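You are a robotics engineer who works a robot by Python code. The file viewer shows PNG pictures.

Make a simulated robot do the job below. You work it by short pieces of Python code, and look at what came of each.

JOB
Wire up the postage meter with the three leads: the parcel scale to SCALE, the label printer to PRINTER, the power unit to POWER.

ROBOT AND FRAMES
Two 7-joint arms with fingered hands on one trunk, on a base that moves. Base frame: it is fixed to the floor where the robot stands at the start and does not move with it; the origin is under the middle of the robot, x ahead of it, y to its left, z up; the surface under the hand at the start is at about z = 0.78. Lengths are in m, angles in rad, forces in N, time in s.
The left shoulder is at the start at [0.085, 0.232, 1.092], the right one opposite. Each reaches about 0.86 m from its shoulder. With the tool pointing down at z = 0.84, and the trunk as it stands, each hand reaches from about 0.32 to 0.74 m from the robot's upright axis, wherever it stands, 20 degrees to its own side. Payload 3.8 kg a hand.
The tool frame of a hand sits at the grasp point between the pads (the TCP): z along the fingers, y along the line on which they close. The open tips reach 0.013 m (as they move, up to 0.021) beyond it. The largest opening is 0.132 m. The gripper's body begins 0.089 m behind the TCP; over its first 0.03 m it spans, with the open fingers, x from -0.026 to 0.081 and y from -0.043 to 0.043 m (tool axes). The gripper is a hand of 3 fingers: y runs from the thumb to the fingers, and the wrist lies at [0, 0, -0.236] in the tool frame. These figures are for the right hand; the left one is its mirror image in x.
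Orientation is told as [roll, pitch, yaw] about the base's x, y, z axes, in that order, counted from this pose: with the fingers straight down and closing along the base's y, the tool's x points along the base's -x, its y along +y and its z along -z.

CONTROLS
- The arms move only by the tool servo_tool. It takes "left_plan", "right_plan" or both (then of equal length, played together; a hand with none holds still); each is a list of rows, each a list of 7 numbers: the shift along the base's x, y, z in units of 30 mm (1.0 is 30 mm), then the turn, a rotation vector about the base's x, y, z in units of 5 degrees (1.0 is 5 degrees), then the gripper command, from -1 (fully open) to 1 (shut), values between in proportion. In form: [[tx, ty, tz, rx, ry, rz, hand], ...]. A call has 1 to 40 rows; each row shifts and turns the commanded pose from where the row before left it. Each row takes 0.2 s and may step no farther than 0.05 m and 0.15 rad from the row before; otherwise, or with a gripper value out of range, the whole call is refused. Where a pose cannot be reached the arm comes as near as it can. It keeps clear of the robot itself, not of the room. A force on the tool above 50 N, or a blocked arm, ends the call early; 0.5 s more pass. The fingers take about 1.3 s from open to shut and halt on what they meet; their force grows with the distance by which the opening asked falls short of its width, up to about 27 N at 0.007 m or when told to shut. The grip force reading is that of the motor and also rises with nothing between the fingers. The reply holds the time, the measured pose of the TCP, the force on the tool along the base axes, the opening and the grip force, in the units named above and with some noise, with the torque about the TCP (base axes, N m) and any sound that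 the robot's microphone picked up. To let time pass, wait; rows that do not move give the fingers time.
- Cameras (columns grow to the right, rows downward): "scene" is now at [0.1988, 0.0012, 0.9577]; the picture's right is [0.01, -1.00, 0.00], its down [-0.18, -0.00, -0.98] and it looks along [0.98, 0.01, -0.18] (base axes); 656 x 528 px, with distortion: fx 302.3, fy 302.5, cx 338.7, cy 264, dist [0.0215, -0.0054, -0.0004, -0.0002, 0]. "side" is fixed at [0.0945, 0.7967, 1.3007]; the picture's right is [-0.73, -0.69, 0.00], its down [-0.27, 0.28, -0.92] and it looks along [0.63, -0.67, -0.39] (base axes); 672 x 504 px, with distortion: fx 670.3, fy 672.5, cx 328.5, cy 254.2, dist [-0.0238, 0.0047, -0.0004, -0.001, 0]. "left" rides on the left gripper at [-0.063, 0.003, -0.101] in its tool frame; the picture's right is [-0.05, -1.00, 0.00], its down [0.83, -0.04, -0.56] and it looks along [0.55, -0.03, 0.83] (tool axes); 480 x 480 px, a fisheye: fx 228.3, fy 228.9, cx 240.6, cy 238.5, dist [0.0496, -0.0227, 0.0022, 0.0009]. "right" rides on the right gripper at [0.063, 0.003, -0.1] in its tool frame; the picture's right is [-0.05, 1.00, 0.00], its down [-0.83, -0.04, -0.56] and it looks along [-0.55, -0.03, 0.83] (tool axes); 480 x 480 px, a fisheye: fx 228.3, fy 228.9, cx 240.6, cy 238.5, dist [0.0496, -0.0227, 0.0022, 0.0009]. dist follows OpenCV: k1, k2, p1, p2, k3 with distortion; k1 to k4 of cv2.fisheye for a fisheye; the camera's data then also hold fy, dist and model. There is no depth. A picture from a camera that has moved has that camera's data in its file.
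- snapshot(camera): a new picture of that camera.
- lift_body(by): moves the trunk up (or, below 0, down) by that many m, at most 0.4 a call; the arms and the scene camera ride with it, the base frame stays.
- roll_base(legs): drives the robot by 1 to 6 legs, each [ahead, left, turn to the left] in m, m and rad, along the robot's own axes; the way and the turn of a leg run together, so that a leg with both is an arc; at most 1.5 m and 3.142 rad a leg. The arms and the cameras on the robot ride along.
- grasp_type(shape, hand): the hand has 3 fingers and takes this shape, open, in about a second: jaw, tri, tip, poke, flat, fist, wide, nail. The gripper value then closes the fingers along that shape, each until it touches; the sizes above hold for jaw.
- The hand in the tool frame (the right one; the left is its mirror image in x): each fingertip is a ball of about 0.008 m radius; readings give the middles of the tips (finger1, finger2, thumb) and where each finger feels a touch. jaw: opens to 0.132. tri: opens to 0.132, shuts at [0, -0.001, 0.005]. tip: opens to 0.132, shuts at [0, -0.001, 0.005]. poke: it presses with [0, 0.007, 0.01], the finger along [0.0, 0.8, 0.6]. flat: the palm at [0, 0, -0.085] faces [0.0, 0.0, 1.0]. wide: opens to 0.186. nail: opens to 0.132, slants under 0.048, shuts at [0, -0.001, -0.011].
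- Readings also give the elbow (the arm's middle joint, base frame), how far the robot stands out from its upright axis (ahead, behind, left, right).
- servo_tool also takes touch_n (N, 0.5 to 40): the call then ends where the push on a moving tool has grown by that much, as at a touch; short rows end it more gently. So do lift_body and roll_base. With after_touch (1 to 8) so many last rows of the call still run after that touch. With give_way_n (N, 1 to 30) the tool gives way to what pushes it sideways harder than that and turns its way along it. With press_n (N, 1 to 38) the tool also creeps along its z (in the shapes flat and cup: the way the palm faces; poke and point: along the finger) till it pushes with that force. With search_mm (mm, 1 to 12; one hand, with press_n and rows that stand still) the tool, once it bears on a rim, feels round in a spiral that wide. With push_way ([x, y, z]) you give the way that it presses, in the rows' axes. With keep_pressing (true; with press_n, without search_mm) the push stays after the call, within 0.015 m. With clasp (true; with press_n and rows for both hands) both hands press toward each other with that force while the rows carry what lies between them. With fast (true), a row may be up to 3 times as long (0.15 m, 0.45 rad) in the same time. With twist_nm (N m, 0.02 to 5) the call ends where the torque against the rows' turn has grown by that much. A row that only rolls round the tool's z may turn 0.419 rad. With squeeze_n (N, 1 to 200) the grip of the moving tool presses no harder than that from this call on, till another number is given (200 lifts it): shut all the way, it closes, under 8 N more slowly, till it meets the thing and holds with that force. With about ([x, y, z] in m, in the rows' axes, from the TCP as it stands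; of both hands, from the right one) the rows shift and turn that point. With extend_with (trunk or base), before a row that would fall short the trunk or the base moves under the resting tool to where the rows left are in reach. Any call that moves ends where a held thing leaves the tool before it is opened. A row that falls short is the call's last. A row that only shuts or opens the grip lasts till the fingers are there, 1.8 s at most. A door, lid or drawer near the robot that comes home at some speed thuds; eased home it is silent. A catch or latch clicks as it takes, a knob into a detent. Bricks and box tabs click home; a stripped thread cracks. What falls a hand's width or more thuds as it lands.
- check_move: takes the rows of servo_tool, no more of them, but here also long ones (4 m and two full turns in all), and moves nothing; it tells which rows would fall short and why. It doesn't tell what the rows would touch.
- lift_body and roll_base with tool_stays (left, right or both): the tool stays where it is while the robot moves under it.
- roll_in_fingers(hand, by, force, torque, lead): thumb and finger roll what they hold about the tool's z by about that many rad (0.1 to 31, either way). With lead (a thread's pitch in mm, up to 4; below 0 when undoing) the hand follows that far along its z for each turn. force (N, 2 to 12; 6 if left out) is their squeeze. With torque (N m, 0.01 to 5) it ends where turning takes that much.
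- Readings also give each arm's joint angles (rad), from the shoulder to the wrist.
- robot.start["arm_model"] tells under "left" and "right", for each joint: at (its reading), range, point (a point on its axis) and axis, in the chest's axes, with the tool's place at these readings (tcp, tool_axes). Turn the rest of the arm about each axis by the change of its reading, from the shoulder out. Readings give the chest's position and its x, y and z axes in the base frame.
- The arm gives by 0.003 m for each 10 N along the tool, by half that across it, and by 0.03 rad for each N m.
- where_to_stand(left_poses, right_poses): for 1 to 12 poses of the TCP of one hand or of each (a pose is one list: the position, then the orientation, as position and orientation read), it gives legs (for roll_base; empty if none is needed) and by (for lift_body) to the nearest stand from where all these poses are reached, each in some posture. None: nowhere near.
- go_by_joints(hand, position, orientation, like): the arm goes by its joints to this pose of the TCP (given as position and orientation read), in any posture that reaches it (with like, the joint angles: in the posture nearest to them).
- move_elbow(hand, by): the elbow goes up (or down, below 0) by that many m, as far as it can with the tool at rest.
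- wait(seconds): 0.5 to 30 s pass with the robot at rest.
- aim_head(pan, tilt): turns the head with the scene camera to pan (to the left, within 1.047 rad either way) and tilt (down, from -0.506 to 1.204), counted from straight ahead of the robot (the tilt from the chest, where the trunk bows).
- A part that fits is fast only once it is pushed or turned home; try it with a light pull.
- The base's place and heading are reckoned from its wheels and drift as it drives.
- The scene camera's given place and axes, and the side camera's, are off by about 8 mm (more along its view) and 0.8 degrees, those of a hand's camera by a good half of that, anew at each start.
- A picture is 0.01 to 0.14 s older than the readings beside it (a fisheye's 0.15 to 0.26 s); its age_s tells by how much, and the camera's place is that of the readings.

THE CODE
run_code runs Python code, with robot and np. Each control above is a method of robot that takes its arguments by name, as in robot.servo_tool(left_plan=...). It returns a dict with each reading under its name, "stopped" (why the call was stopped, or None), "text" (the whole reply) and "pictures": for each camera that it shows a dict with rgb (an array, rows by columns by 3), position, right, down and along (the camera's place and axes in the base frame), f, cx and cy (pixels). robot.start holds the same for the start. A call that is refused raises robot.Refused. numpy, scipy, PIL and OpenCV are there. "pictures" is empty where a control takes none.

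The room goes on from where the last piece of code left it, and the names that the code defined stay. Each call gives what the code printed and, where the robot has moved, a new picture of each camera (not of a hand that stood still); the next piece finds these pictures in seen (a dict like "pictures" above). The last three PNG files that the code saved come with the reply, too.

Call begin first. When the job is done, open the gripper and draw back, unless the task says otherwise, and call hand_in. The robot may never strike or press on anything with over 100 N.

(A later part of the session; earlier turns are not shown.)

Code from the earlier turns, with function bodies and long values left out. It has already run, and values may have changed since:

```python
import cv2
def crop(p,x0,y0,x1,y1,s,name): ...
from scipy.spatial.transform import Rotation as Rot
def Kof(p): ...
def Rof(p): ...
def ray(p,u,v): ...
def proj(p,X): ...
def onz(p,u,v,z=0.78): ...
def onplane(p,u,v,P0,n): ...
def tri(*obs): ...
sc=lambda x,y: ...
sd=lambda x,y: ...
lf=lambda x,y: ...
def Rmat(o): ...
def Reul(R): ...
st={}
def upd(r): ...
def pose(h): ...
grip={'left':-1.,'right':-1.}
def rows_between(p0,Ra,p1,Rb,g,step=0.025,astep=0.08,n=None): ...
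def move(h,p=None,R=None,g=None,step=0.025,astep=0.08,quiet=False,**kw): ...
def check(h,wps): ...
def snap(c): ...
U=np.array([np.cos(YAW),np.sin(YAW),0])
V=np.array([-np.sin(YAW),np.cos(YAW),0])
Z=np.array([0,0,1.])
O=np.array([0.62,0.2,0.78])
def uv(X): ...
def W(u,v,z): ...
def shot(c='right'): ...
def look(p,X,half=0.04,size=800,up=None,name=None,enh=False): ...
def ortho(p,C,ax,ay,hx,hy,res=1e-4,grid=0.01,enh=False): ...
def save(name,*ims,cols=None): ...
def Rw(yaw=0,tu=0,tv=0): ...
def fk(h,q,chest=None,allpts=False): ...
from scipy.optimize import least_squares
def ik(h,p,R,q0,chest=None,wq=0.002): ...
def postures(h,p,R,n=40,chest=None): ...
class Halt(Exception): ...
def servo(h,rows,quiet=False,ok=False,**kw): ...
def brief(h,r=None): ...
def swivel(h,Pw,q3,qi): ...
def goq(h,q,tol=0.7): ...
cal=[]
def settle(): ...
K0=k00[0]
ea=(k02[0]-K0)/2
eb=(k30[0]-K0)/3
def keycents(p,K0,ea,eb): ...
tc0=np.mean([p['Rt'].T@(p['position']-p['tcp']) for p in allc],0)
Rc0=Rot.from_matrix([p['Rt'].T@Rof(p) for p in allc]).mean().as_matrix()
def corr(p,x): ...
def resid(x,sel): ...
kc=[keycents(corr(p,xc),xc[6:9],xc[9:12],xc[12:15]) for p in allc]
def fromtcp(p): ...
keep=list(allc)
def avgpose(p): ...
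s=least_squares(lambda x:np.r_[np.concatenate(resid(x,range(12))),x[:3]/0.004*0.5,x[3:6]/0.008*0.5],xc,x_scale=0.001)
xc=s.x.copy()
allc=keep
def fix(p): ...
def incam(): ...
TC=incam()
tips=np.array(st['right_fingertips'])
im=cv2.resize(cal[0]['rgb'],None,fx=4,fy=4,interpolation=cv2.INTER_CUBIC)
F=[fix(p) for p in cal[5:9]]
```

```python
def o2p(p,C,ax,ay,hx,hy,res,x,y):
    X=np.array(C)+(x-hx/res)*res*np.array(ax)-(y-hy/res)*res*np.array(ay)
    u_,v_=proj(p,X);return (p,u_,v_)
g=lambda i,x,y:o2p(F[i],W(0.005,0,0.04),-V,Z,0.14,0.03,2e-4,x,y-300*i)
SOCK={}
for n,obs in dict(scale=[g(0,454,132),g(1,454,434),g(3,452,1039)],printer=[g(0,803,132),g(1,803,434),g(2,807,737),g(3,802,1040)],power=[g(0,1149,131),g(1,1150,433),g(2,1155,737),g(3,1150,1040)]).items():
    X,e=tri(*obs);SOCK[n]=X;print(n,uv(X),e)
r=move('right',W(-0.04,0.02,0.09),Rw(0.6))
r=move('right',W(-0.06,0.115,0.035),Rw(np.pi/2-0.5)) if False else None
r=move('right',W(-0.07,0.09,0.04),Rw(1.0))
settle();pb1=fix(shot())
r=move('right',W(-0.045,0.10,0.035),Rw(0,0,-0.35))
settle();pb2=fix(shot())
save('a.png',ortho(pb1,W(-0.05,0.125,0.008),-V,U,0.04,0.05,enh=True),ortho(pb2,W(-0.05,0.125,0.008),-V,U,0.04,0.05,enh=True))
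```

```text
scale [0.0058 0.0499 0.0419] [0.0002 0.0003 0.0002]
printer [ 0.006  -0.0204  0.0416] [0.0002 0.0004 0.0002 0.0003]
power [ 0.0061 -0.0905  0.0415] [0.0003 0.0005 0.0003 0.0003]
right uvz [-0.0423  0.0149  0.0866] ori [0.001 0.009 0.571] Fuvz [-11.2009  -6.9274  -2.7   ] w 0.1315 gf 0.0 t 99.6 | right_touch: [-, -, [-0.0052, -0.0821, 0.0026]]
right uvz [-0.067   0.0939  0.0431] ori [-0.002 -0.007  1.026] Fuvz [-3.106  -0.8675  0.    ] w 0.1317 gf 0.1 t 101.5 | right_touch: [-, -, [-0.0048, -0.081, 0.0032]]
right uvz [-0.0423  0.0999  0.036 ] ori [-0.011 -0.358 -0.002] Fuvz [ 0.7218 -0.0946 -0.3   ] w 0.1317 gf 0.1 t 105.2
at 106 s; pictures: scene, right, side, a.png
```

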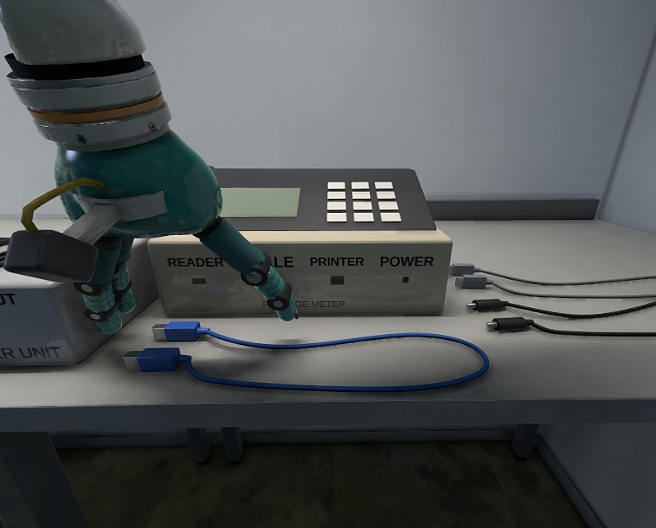

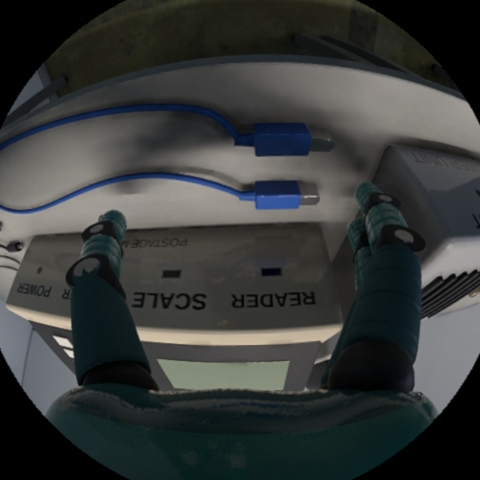

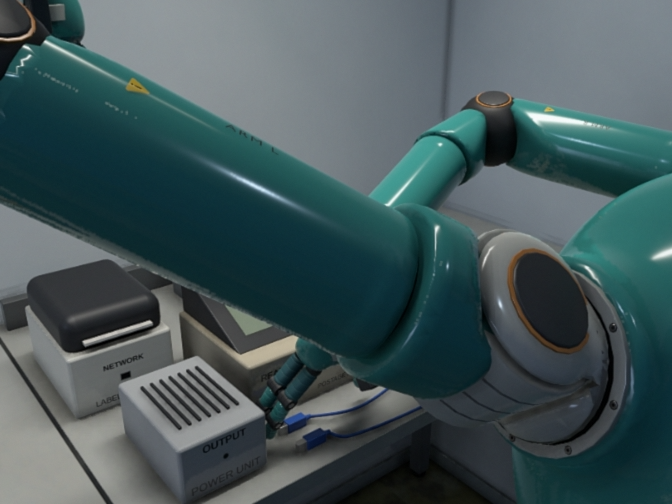

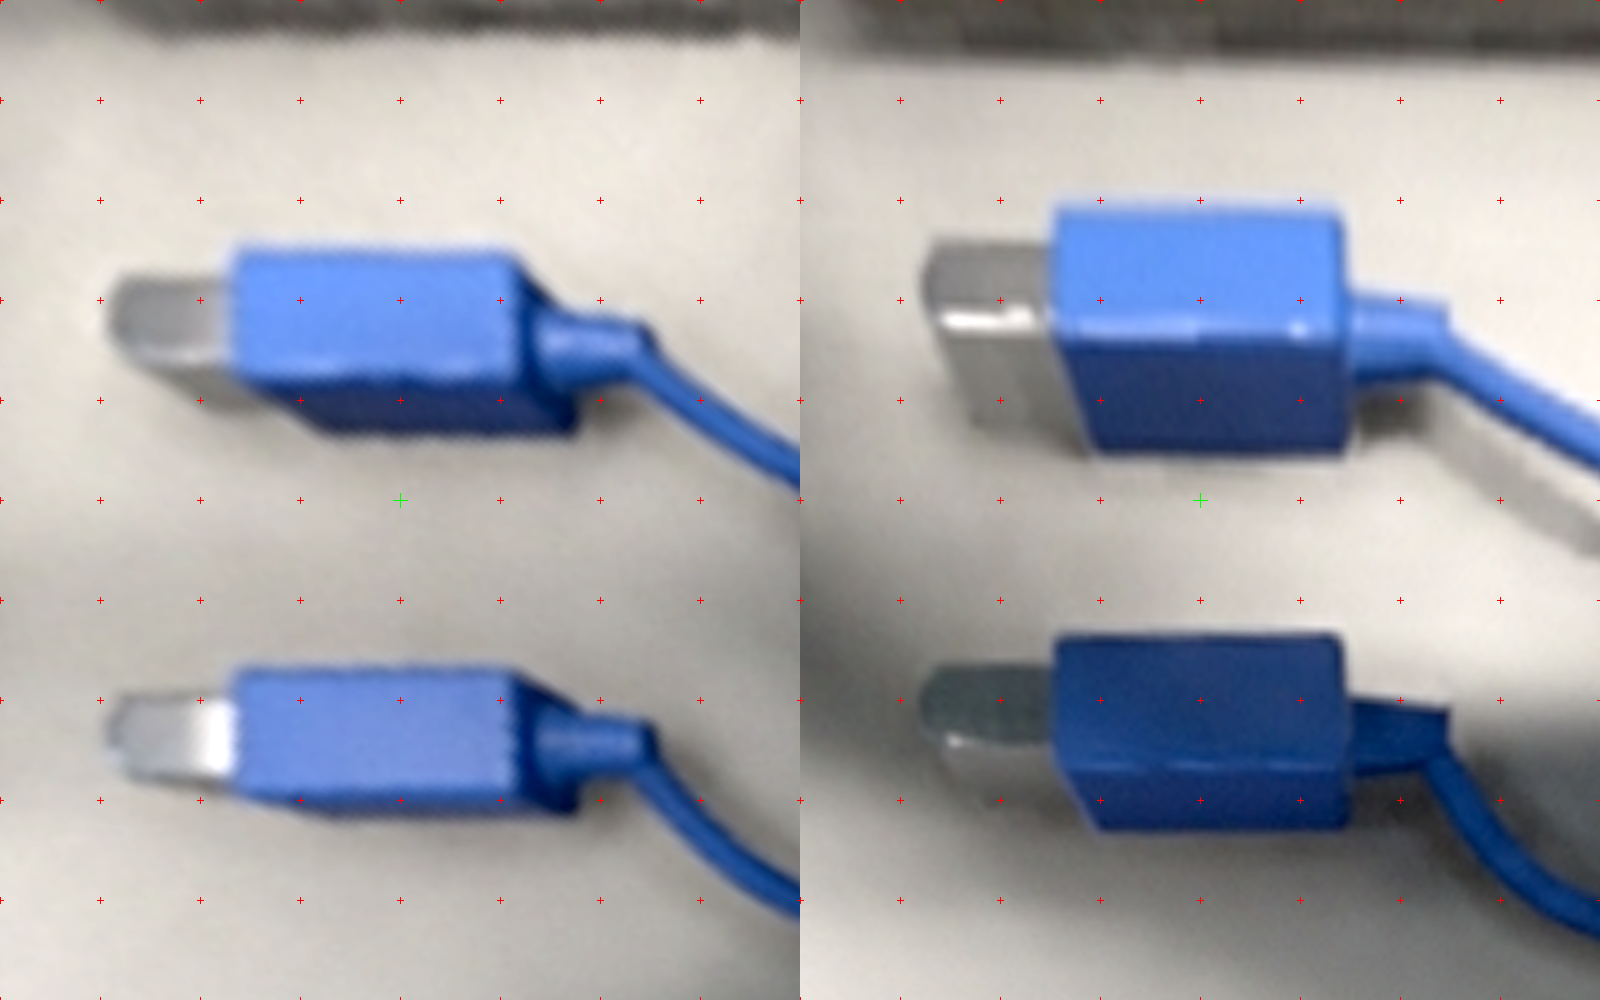

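```python
r=move('right',W(-0.06,0.09,0.17),Rw(0))
r=move('right',W(-0.02,-0.25,0.17),Rw(0))
ims=[]
def setgrip(h,g,**kw):
    return servo(h,[[0,0,0,0,0,0,g]],quiet=True,**kw)
for sh in ('jaw','tri','tip','nail'):
    r=upd(robot.grasp_type(shape=sh,hand='right'))
    for g_ in (0.0,0.4,0.6,0.75,1.0):
        setgrip('right',g_);print(sh,g_,st['right_gripper_width'],st['right_finger_force'],st['right_fingertips'])
        if g_==0.75:
            ims.append((snap('right')['rgb'][130:400,100:380],snap('scene')['rgb'][0:200,480:656]))
    setgrip('right',-1)
save('a.png',*[cv2.resize(i[0],None,fx=1.5,fy=1.5,interpolation=cv2.INTER_CUBIC) for i in ims],*[cv2.resize(i[1],None,fx=2,fy=2,interpolation=cv2.INTER_CUBIC) for i in ims],cols=4)
```

```text
right uvz [-0.0613  0.0917  0.171 ] ori [0.003 0.006 0.003] Fuvz [0.1388 0.4251 0.4   ] w 0.1317 gf 0.0 t 107.5
right uvz [-0.0197 -0.253   0.1697] ori [-0.001 -0.005  0.002] Fuvz [0.1198 1.2311 0.7   ] w 0.1317 gf 0.0 t 110.8
jaw 0.0 0.0649 0.1 [[0.0118, 0.0398, 0.005], [-0.0122, 0.0401, 0.0049], [0.0003, -0.0424, 0.0036]]
jaw 0.4 0.0396 0.0 [[0.0122, 0.0282, 0.0051], [-0.0124, 0.0287, 0.0046], [0.0, -0.0289, 0.004]]
jaw 0.6 0.0251 0.0 [[0.012, 0.0188, 0.004], [-0.012, 0.0183, 0.0039], [-0.0002, -0.0205, 0.0037]]
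jaw 0.75 0.0141 0.2 [[0.0112, 0.0134, 0.0045], [-0.0116, 0.014, 0.0043], [0.0005, -0.0141, 0.0033]]
jaw 1.0 0.0 26.9 [[0.0113, 0.0042, 0.0035], [-0.0113, 0.0035, 0.0038], [0.0004, -0.0031, 0.0015]]
tri 0.0 0.0663 0.0 [[0.0118, 0.0401, 0.0048], [-0.0119, 0.0396, 0.005], [0.0002, -0.0424, 0.0036]]
tri 0.4 0.0345 0.2 [[0.0124, 0.024, 0.0039], [-0.0113, 0.0245, 0.0043], [-0.0003, -0.023, 0.0031]]
tri 0.6 0.0259 0.1 [[0.0127, 0.019, 0.005], [-0.0121, 0.0196, 0.0049], [0.0, -0.0194, 0.0032]]
tri 0.75 0.0163 0.1 [[0.0122, 0.0152, 0.0051], [-0.0119, 0.0151, 0.0051], [-0.0004, -0.0166, 0.0035]]
tri 1.0 0.0002 27.5 [[0.0122, 0.0026, 0.0041], [-0.0118, 0.003, 0.0041], [0.0003, -0.0031, 0.0021]]
tip 0.0 0.0659 0.0 [[0.0121, 0.0392, 0.0055], [-0.0119, 0.0396, 0.0048], [0.0001, -0.0434, 0.0046]]
tip 0.4 0.038 0.1 [[0.0116, 0.0256, 0.0049], [-0.0114, 0.0261, 0.0052], [0.0001, -0.0263, 0.0028]]
tip 0.6 0.0249 0.1 [[0.0131, 0.0187, 0.0038], [-0.012, 0.0179, 0.0047], [-0.0001, -0.0183, 0.0034]]
tip 0.75 0.0145 0.0 [[0.0118, 0.0126, 0.0033], [-0.0127, 0.0147, 0.0042], [0.0008, -0.0133, 0.003]]
tip 1.0 0.0 27.2 [[0.0113, 0.003, 0.0036], [-0.0117, 0.0031, 0.0043], [0.0004, -0.0031, 0.0019]]
nail 0.0 0.0665 0.1 [[0.0116, 0.042, 0.0018], [-0.0124, 0.0402, 0.0005], [-0.0005, -0.0432, 0.0012]]
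nail 0.4 0.0399 0.0 [[0.0119, 0.0272, -0.0122], [-0.0116, 0.0272, -0.0116], [-0.0003, -0.0281, -0.012]]
nail 0.6 0.0258 0.0 [[0.0119, 0.0197, -0.0102], [-0.0115, 0.0199, -0.0108], [0.0002, -0.0206, -0.0127]]
nail 0.75 0.0154 0.0 [[0.0118, 0.015, -0.0123], [-0.0123, 0.0143, -0.0117], [-0.0002, -0.015, -0.0129]]
nail 1.0 0.0 26.8 [[0.0122, 0.0021, -0.0125], [-0.0127, 0.0023, -0.0124], [-0.0005, -0.0041, -0.0137]]
at 145 s; pictures: scene, right, side, a.png
```

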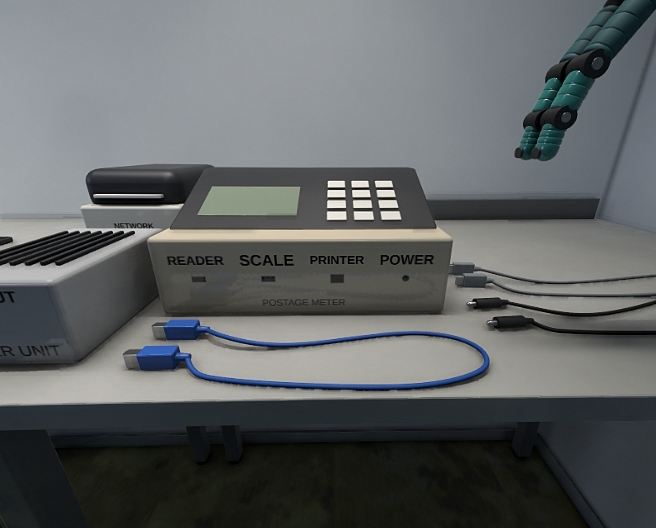

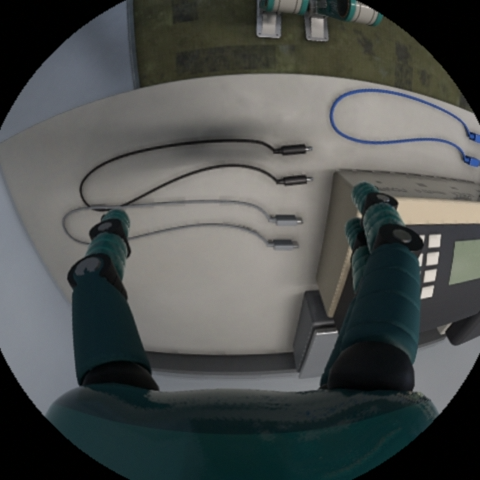

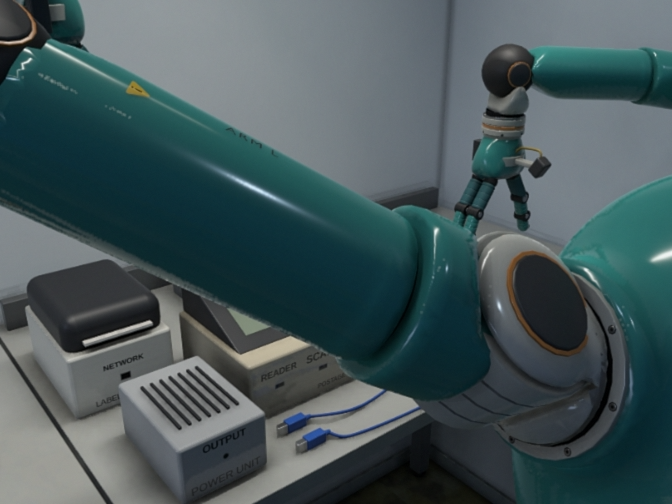

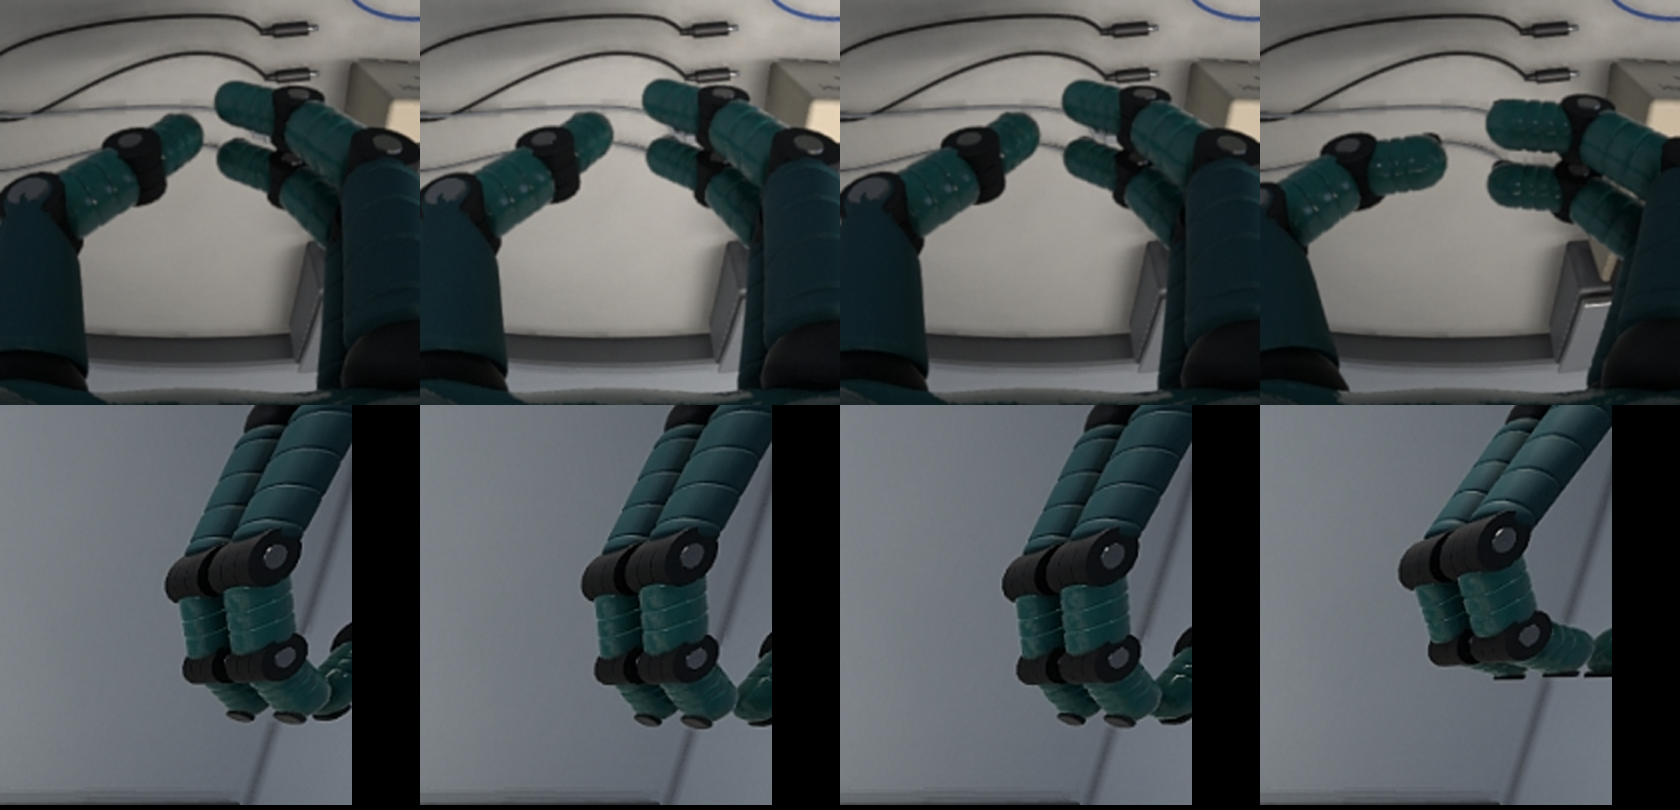

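```python
r=upd(robot.grasp_type(shape='jaw',hand='right'));grip['right']=-1
sv=[]
r=move('right',W(0.0,-0.25,0.23),Rw(0))
for pos,R in [(W(0.25,-0.24,0.2),Rw(0.3,0,-0.3)),(W(0.27,-0.24,0.12),Rw(1.2,0.15,-0.3)),(W(0.22,-0.2,0.23),Rw(0.3,0,-0.3)),(W(0.2,0.0,0.24),Rw(0.5,0.2,-0.3)),(W(0.1,0.15,0.22),Rw(0.4,0.3,-0.2)),(W(-0.05,0.17,0.17),Rw(0.2,0.25,-0.3))]:
    r=move('right',pos,R);settle();sv.append(fix(shot()))
save('a.png',*[p['rgb'] for p in sv],cols=3)
```

```text
right uvz [ 0.0019 -0.2493  0.23  ] ori [-0.002  0.003 -0.007] Fuvz [-0.4945 -0.0737 -0.2   ] w 0.1314 gf 0.0 t 147.2
right uvz [ 0.2498 -0.2405  0.1985] ori [-0.086 -0.284  0.317] Fuvz [-0.3557  0.3514 -0.4   ] w 0.1314 gf 0.2 t 149.9
right uvz [ 0.2686 -0.2406  0.1199] ori [-0.23  -0.249  1.226] Fuvz [0.6776 0.2021 0.2   ] w 0.1314 gf 0.1 t 153.2
right uvz [ 0.2199 -0.1989  0.2322] ori [-0.092 -0.285  0.319] Fuvz [ 0.1726 -0.4798  0.7   ] w 0.1314 gf 0.0 t 156.5
right uvz [0.2003 0.0007 0.2396] ori [ 0.031 -0.354  0.49 ] Fuvz [ 0.6377 -0.2082 -0.4   ] w 0.1314 gf 0.0 t 159.1
right uvz [0.1018 0.1527 0.2194] ori [ 0.207 -0.303  0.363] Fuvz [ 0.1683  0.2273 -0.6   ] w 0.1314 gf 0.0 t 161.7
right uvz [-0.0472  0.1683  0.1698] ori [ 0.194 -0.34   0.168] Fuvz [-0.9197  0.0651 -0.9   ] w 0.1314 gf 0.0 t 164.1
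at 165 s; pictures: scene, right, side, a.png
```

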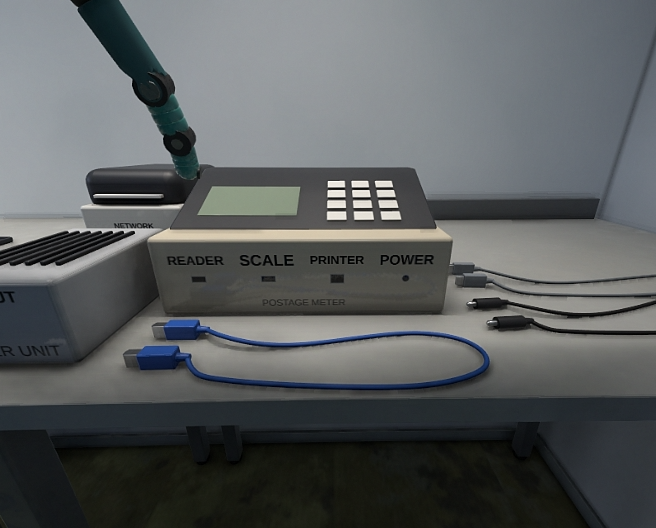

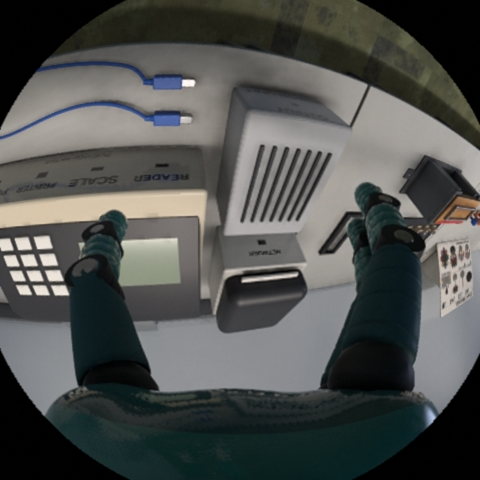

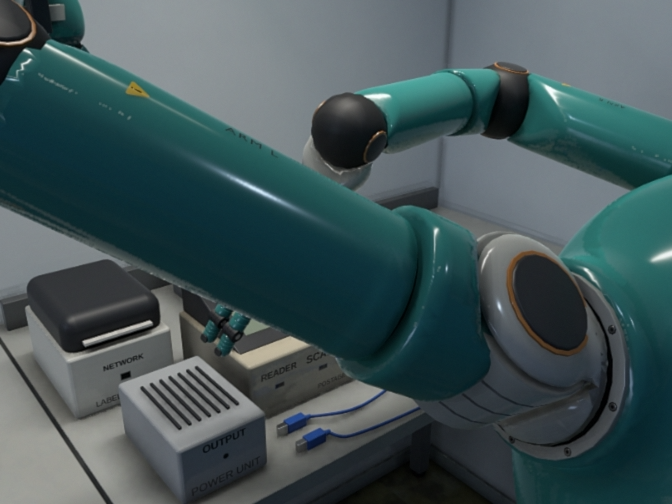

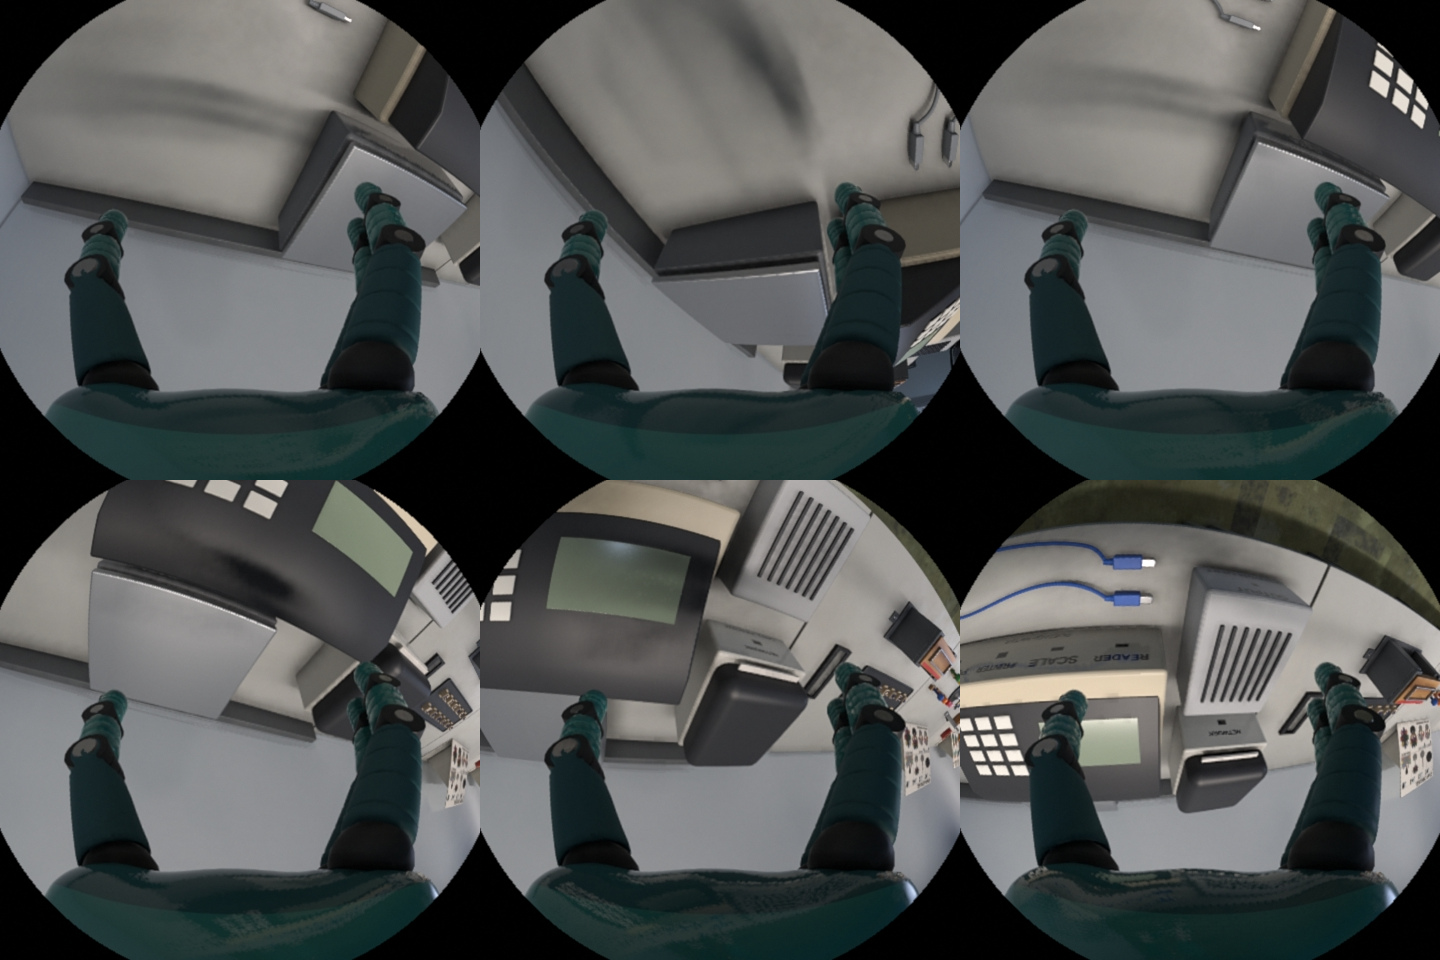

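```python
def omap(p,u0,u1,v0,v1,z=0.0,res=5e-4,enh=True):
    im=ortho(p,W((u0+u1)/2,(v0+v1)/2,z),-V,U,(v1-v0)/2,(u1-u0)/2,res=res,grid=0,enh=enh)
    stp=0.05 if res>2.5e-4 else 0.01
    for u_ in np.arange(np.ceil(u0/stp)*stp,u1+1e-6,stp):
        y=int(round((u1-u_)/res));cv2.putText(im,f'{u_:.2f}',(2,y+4),0,0.4,(255,255,0),1)
        for v_ in np.arange(np.ceil(v0/stp)*stp,v1+1e-6,stp):
            cv2.drawMarker(im,(int(round((v1-v_)/res)),y),(255,0,0),cv2.MARKER_CROSS,7,1)
    for v_ in np.arange(np.ceil(v0/stp)*stp,v1+1e-6,stp): cv2.putText(im,f'{v_:.2f}',(int(round((v1-v_)/res))-16,12),0,0.4,(255,255,0),1)
    return im
save('a.png',omap(sv[1],0.15,0.5,-0.3,0.1),omap(sv[3],0.15,0.5,-0.2,0.2,z=0.085))
save('b.png',omap(sv[4],-0.12,0.35,0.05,0.4),omap(sv[5],-0.12,0.35,0.05,0.4))
save('c.png',omap(sv[4],-0.12,0.35,0.05,0.4,z=0.075),omap(sv[5],-0.12,0.35,0.05,0.4,z=0.075))
```

```text
at 165 s; pictures: a.png, b.png, c.png
```

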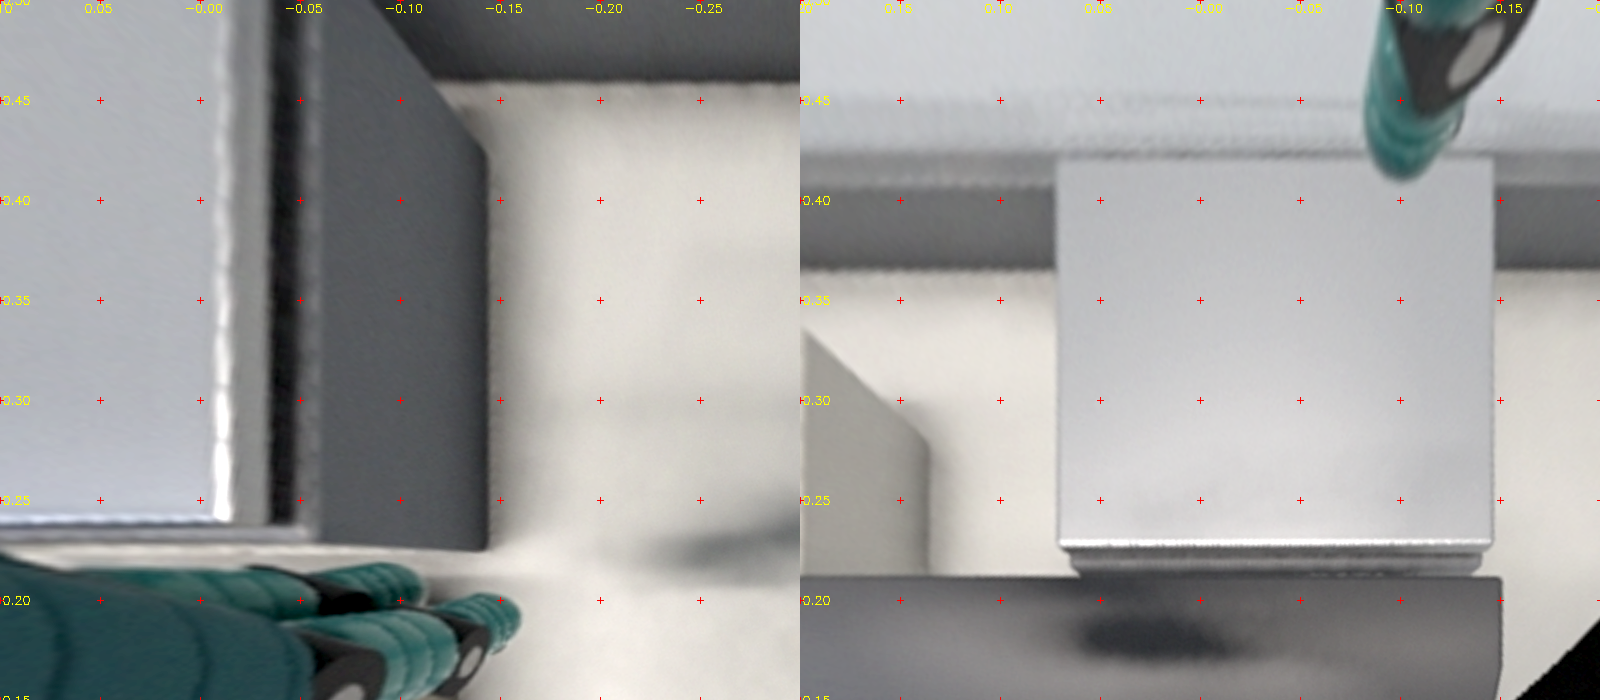

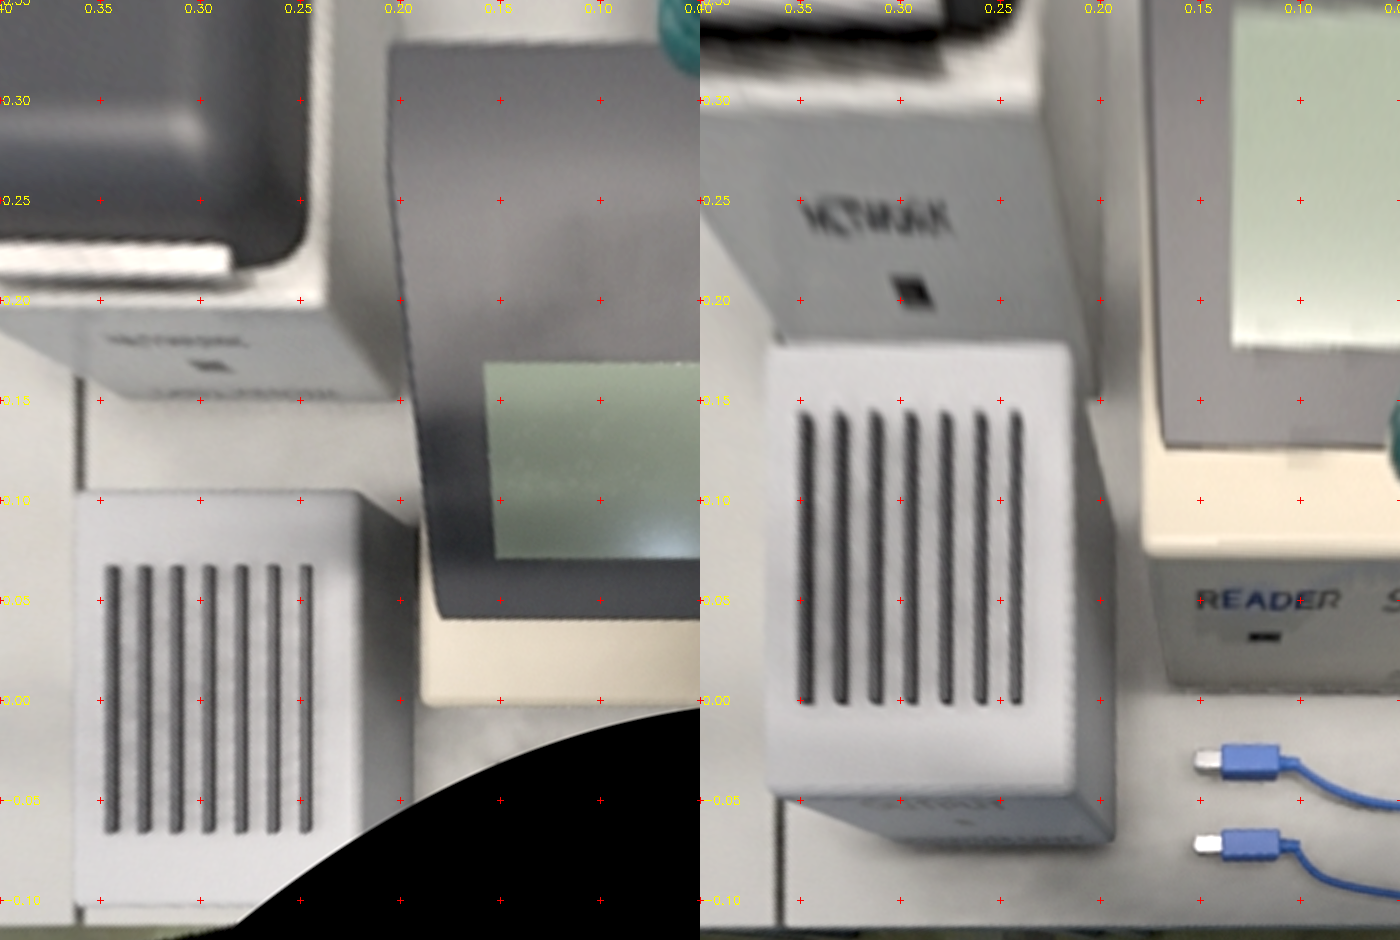

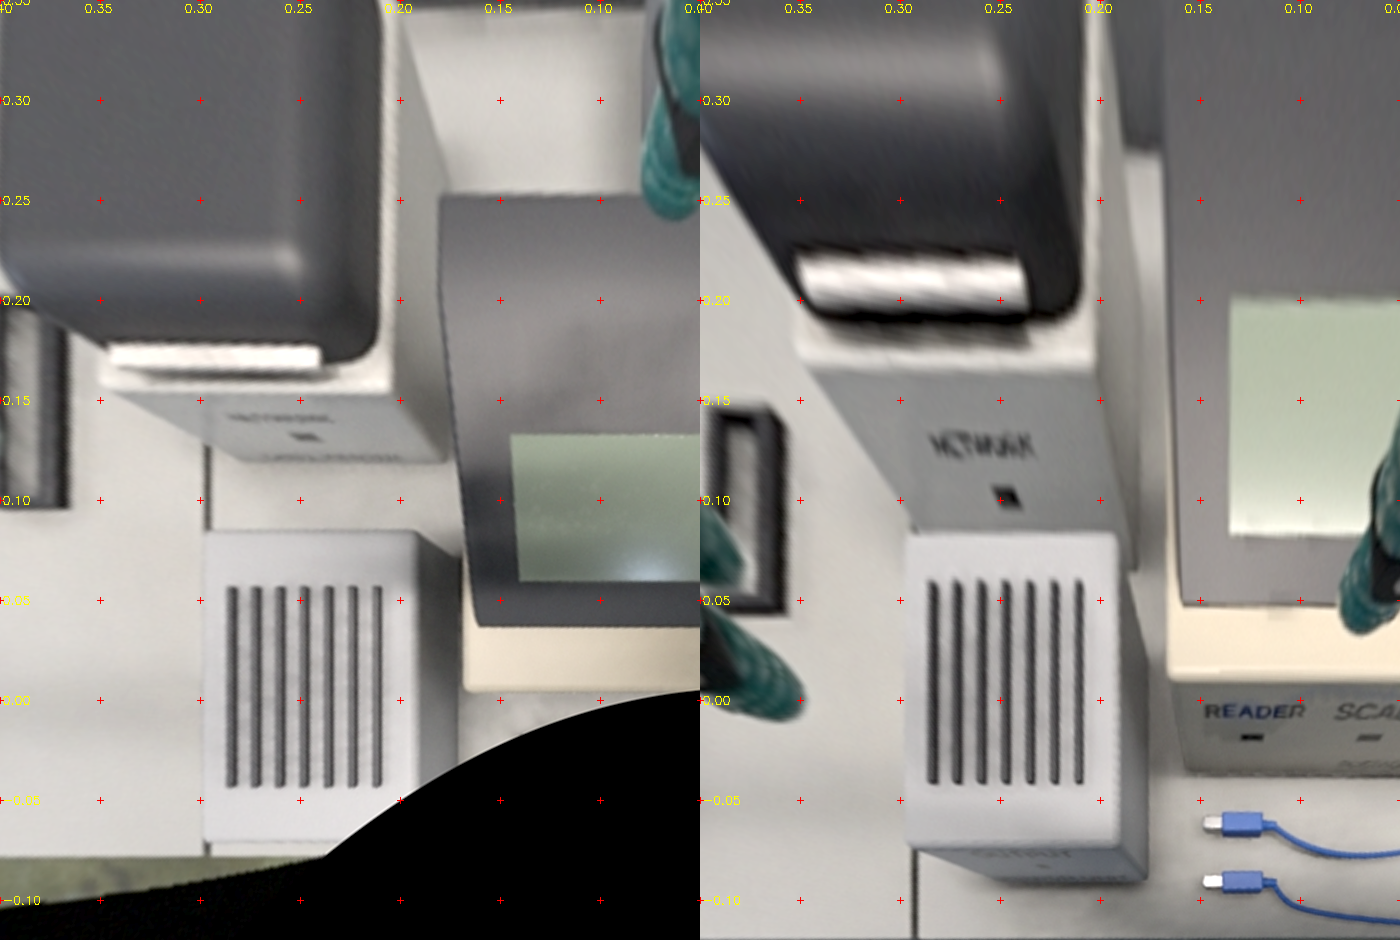

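```python
BOX={'meter':[0.006,0.196,-0.136,0.167,0.081],'scale':[0.225,0.425,-0.145,0.073,0.09],'pu':[-0.072,0.087,0.19,0.299,0.078],'printer':[0.15,0.34,0.2,0.342,0.138],
     'rail':[0.46,0.6,-0.7,0.36,0.05],'wall':[0.48,0.9,-2,2,2],'rwall':[-2,2,-1.2,-0.66,2],'table':[-0.113,0.6,-0.65,2,0.0],'carousel':[-0.09,0.2,0.5,0.9,0.28],'tray':[0.1,0.3,0.43,0.5,0.02]}
for k_ in range(7): BOX['mtop%d'%k_]=[0.035+k_*0.018,0.196,-0.131,0.162,0.081+(k_+1)*0.0088+0.003]
def handspheres(h,g):
    w=np.interp(g,[-1,1],[0.074,0.008]);f=(w-0.008)/0.066
    chain=np.array([[w,0.0045,0.008],[w+0.014*(1-f)+0.002*f,-0.011-0.005*f,0.0115],[0.036+0.038*f,-0.036-0.004*f,0.013],[0.028,-0.09,0.014]])
    pts=[chain[0]]
    for a,b,n in zip(chain[:-1],chain[1:],(2,3,4)):
        pts+=[a+(b-a)*t for t in np.arange(1,n+1)/n]
    S_=[]
    for x,sg in((0.012,1),(-0.012,1),(0,-1)):
        S_+=[[x,sg*q[0],q[1],q[2]] for q in pts]
    S_+=[[0,0.018,-0.113,0.028],[0,-0.018,-0.113,0.028],[0,0,-0.135,0.04],[0,0,-0.165,0.042],[0,0,-0.2,0.042],[0,0,-0.236,0.05],[-0.038,0.008,-0.112,0.016],[-0.038,-0.008,-0.112,0.016],[-0.038,0,-0.125,0.016],[0.067,0.002,-0.108,0.019],[0.045,0,-0.115,0.012]]
    S_=np.array(S_)
    if h=='left':S_[:,0]*=-1
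    return S_
def clearance(h,p,R,g,skip=()):
    S_=handspheres(h,g);X=p+S_[:,:3]@R.T;Q=np.stack([(X-O)@U,(X-O)@V,(X-O)[:,2]],1);out={}
    for n,b in BOX.items():
        nn='meter' if n.startswith('mtop') else n
        if nn in skip: continue
        lo=np.array([b[0],b[2],-0.05]);hi=np.array([b[1],b[3],b[4]])
        d=np.maximum(lo-Q,Q-hi);sd=np.linalg.norm(np.maximum(d,0),axis=1)+np.minimum(d.max(1),0)-S_[:,3]
        i=sd.argmin()
        if nn not in out or sd[i]<out[nn][0]: out[nn]=(sd[i],i)
    n=min(out,key=lambda k:out[k][0]);return out[n][0],n,S_[out[n][1],:3].round(3)
def pathclear(h,p0,Ra,p1,Rb,g0,g1,skip=()):
    rv=Rot.from_matrix(Rb@Ra.T).as_rotvec();best=None
    for s in np.linspace(0,1,25)[1:]:
        for g in {g0,g1}:
            c=clearance(h,p0+(np.array(p1)-p0)*s,Rot.from_rotvec(rv*s).as_matrix()@Ra,g,skip)
            if best is None or c[0]<best[0]: best=c+(round(s,2),)
    return best
def move(h,p=None,R=None,g=None,step=0.025,astep=0.08,quiet=False,skip=(),margin=0.003,**kw):
    p0,Ra=pose(h)
    if p is None:p=p0
    if R is None:R=Ra
    if g is None:g=grip[h]
    c=pathclear(h,p0,Ra,p,R,grip[h],g,skip);c0=clearance(h,p0,Ra,grip[h],skip)
    if c[0]<min(margin,c0[0]-0.0005): raise Halt('clearance %s'%(c,))
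    return servo(h,rows_between(p0,Ra,p,R,g,step,astep),quiet=quiet,**kw)
print(clearance('right',W(-0.04,0.02,0.09),Rw(0.6),-1))
def L_(p,R): return [float(x) for x in np.r_[p,Reul(R)]]
for yaw in (np.pi/2,-np.pi/2):
  for tv in (-0.2,-0.4):
    Rp=Rw(yaw,-0.25,tv)
    print(yaw,tv,clearance('right',W(0.325,0.095,0.04),Rp,0,skip=('table',)),clearance('right',W(0.325,-0.06,0.04),Rp,0,skip=('table','scale')))
    print(robot.where_to_stand(right_poses=[L_(W(0.325,0.095,0.04),Rp),L_(W(0.325,0.095,0.17),Rp),L_(W(0.325,-0.1,0.04),Rp)]))
```

```text
(np.float64(-0.0018332740153734779), 'meter', array([ 0.   , -0.074,  0.004]))
1.5707963267948966 -0.2 (np.float64(0.00024965364233867776), 'scale', array([0.012, 0.041, 0.004])) (np.float64(0.054322359530276934), 'meter', array([ 0.012,  0.055, -0.038]))
{'stopped': None, 'text': 'legs: [[0.15, 0.075, 0.0], [0.0, 0.0, 0.524]]\nby: 0.0', 'legs': [[0.15, 0.075, 0.0], [0.0, 0.0, 0.524]], 'by': 0.0, 'pictures': {}}
1.5707963267948966 -0.4 (np.float64(-0.0007279150569153361), 'scale', array([0.012, 0.041, 0.004])) (np.float64(0.03540973345866729), 'meter', array([ 0.   ,  0.   , -0.165]))
{'stopped': None, 'text': 'legs: [[0.15, 0.075, 0.0], [0.0, 0.0, 0.262]]\nby: 0.0', 'legs': [[0.15, 0.075, 0.0], [0.0, 0.0, 0.262]], 'by': 0.0, 'pictures': {}}
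-1.5707963267948966 -0.2 (np.float64(-0.005514755640838708), 'printer', array([ 0.067,  0.002, -0.108])) (np.float64(0.054619805769478294), 'meter', array([ 0.   , -0.055, -0.038]))
{'stopped': None, 'text': 'legs: [[0.15, 0.075, 0.0], [0.0, 0.0, 0.524]]\nby: 0.0', 'legs': [[0.15, 0.075, 0.0], [0.0, 0.0, 0.524]], 'by': 0.0, 'pictures': {}}
-1.5707963267948966 -0.4 (np.float64(-0.005052774437902401), 'printer', array([ 0.067,  0.002, -0.108])) (np.float64(0.03540973345866729), 'meter', array([ 0.   ,  0.   , -0.165]))
{'stopped': None, 'text': 'legs: [[0.15, 0.075, 0.0], [0.0, 0.0, 0.262]]\nby: 0.0', 'legs': [[0.15, 0.075, 0.0], [0.0, 0.0, 0.262]], 'by': 0.0, 'pictures': {}}
at 165 s; pictures: scene, side
```

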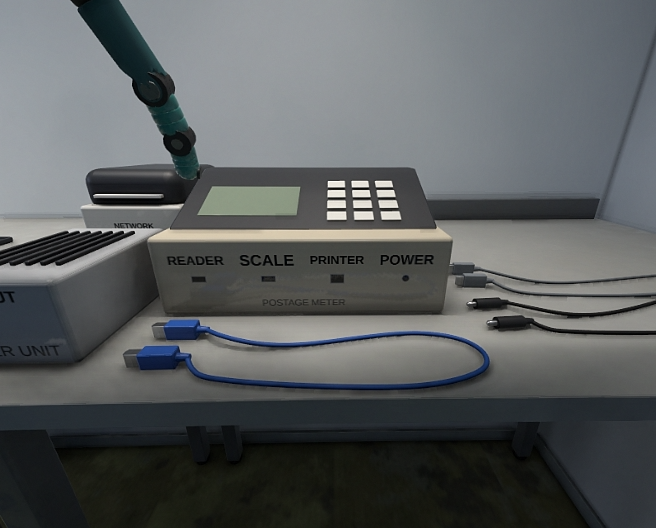

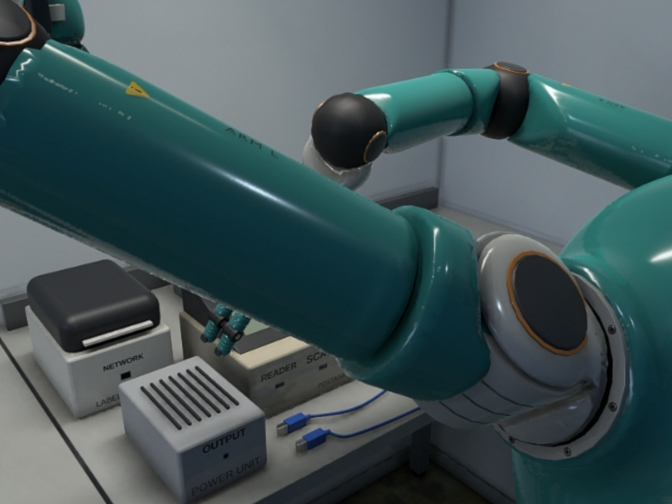

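```python
r=move('right',W(-0.03,0.0,0.22),Rw(0.0))
r=move('right',W(0.02,-0.30,0.2),Rw(0.0))
check('left',[(W(-0.14,0.40,0.33),Rw(0.9,-0.3,0))])
r=move('left',W(-0.14,0.40,0.33),Rw(0.9,-0.3,0));settle()
pl=shot('left');print(uv(pl['position']),st['left_joint angles'])
im=cv2.resize(pl['rgb'],None,fx=2.5,fy=2.5,interpolation=cv2.INTER_CUBIC)
for u_,col in((-0.113,(255,0,0)),(-0.2,(255,255,0)),(-0.3,(0,255,0))):
    for z_ in (0,-0.1):
        pts=proj(pl,[W(u_,v_,z_) for v_ in np.linspace(-0.3,0.3,30)])*2.5
        cv2.polylines(im,[pts.astype(np.int32)],False,col,1)
save('a.png',im)
```

```text
right uvz [-0.0334 -0.0036  0.2204] ori [ 0.    -0.003  0.002] Fuvz [-0.0798 -0.8207  0.2   ] w 0.1314 gf 0.1 t 166.5
right uvz [ 0.0241 -0.2981  0.1991] ori [ 0.    -0.003  0.002] Fuvz [-0.4694  0.4355 -0.8   ] w 0.1314 gf 0.0 t 169.6
left hand would fall short: row 2, 3, 4 (row 2: joint 1, 6 at its end (1 is at the shoulder); short by 0.01 m and 0.052 rad; another posture of the arm reaches the last pose; with extend_with the robot looks for a place from which the rows are in reach)
left fingertips at the last pose, as now bent (base frame): [[0.499, 0.676, 1.089], [0.482, 0.661, 1.095], [0.593, 0.564, 1.12]]
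left uvz [-0.0575  0.3764  0.3594] ori [-0.104  0.074  0.378] Fuvz [0.3514 0.3557 0.4   ] w 0.1318 gf 0.0 t 171.1 | left hand out of reach, approached as far as the arm can: row 6 (row 6: joint 1, 6 at its end (1 is at the shoulder); short by 0.013 m and 0.07 rad)
Traceback (most recent call last):
  File "code29", line 5, in <module>
    r=move('left',W(-0.14,0.40,0.33),Rw(0.9,-0.3,0));settle()
  File "code28", line 42, in move
    return servo(h,rows_between(p0,Ra,p,R,g,step,astep),quiet=quiet,**kw)
  File "code13", line 11, in servo
    if bad and not ok: raise Halt('move did not finish')
                       ^^^^^^^^^^^^^^^^^^^^^^^^^^^^^^^^^
Halt: move did not finish
at 171 s; pictures: scene, right, left, side
```

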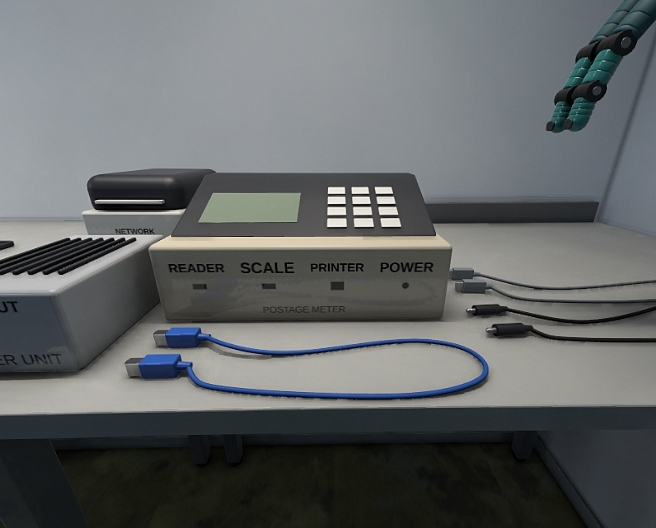

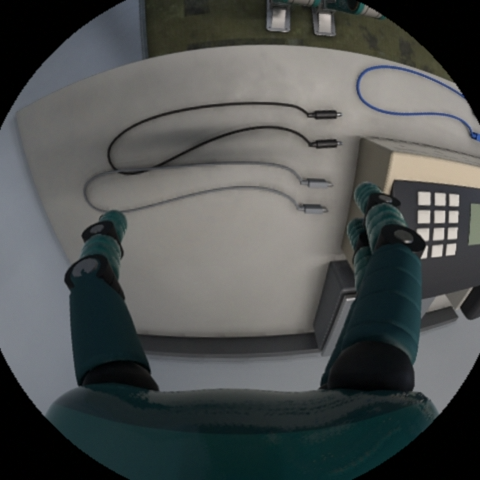

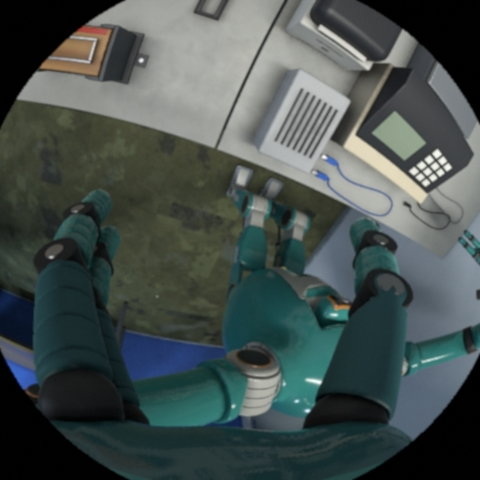

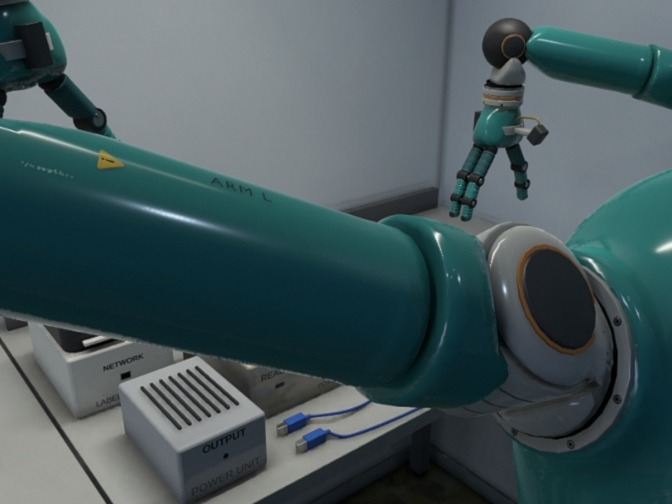

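```python
def reach(h,rows):
    r=robot.check_move(**{h+'_plan':[[float(x) for x in q] for q in rows[:40]]})
    return r['text']
def move(h,p=None,R=None,g=None,step=0.025,astep=0.08,quiet=False,skip=(),margin=0.003,chk=True,**kw):
    p0,Ra=pose(h)
    if p is None:p=p0
    if R is None:R=Ra
    if g is None:g=grip[h]
    c=pathclear(h,p0,Ra,p,R,grip[h],g,skip);c0=clearance(h,p0,Ra,grip[h],skip)
    if c[0]<min(margin,c0[0]-0.0005): raise Halt('clearance %s'%(c,))
    rows=rows_between(p0,Ra,p,R,g,step,astep)
    if chk and (np.linalg.norm(p-p0)>0.02 or len(rows)>3):
        t=reach(h,rows_between(p0,Ra,p,R,g,0.025,0.08))
        if 'fall short' in t: raise Halt(t)
    return servo(h,rows,quiet=quiet,**kw)
pl=shot('left')
save('a.png',cv2.resize(pl['rgb'][140:400,180:400],None,fx=4,fy=4,interpolation=cv2.INTER_CUBIC),cv2.resize(cal[0]['rgb'][60:320,260:480],None,fx=4,fy=4,interpolation=cv2.INTER_CUBIC))
print(uv(seen['scene']['position']),uv([st['robot x, y, heading'][0],st['robot x, y, heading'][1],0.78]))
```

```text
[-0.2589 -0.0241  0.1669] [-0.4588 -0.0271  0.    ]
at 171 s; pictures: a.png
```

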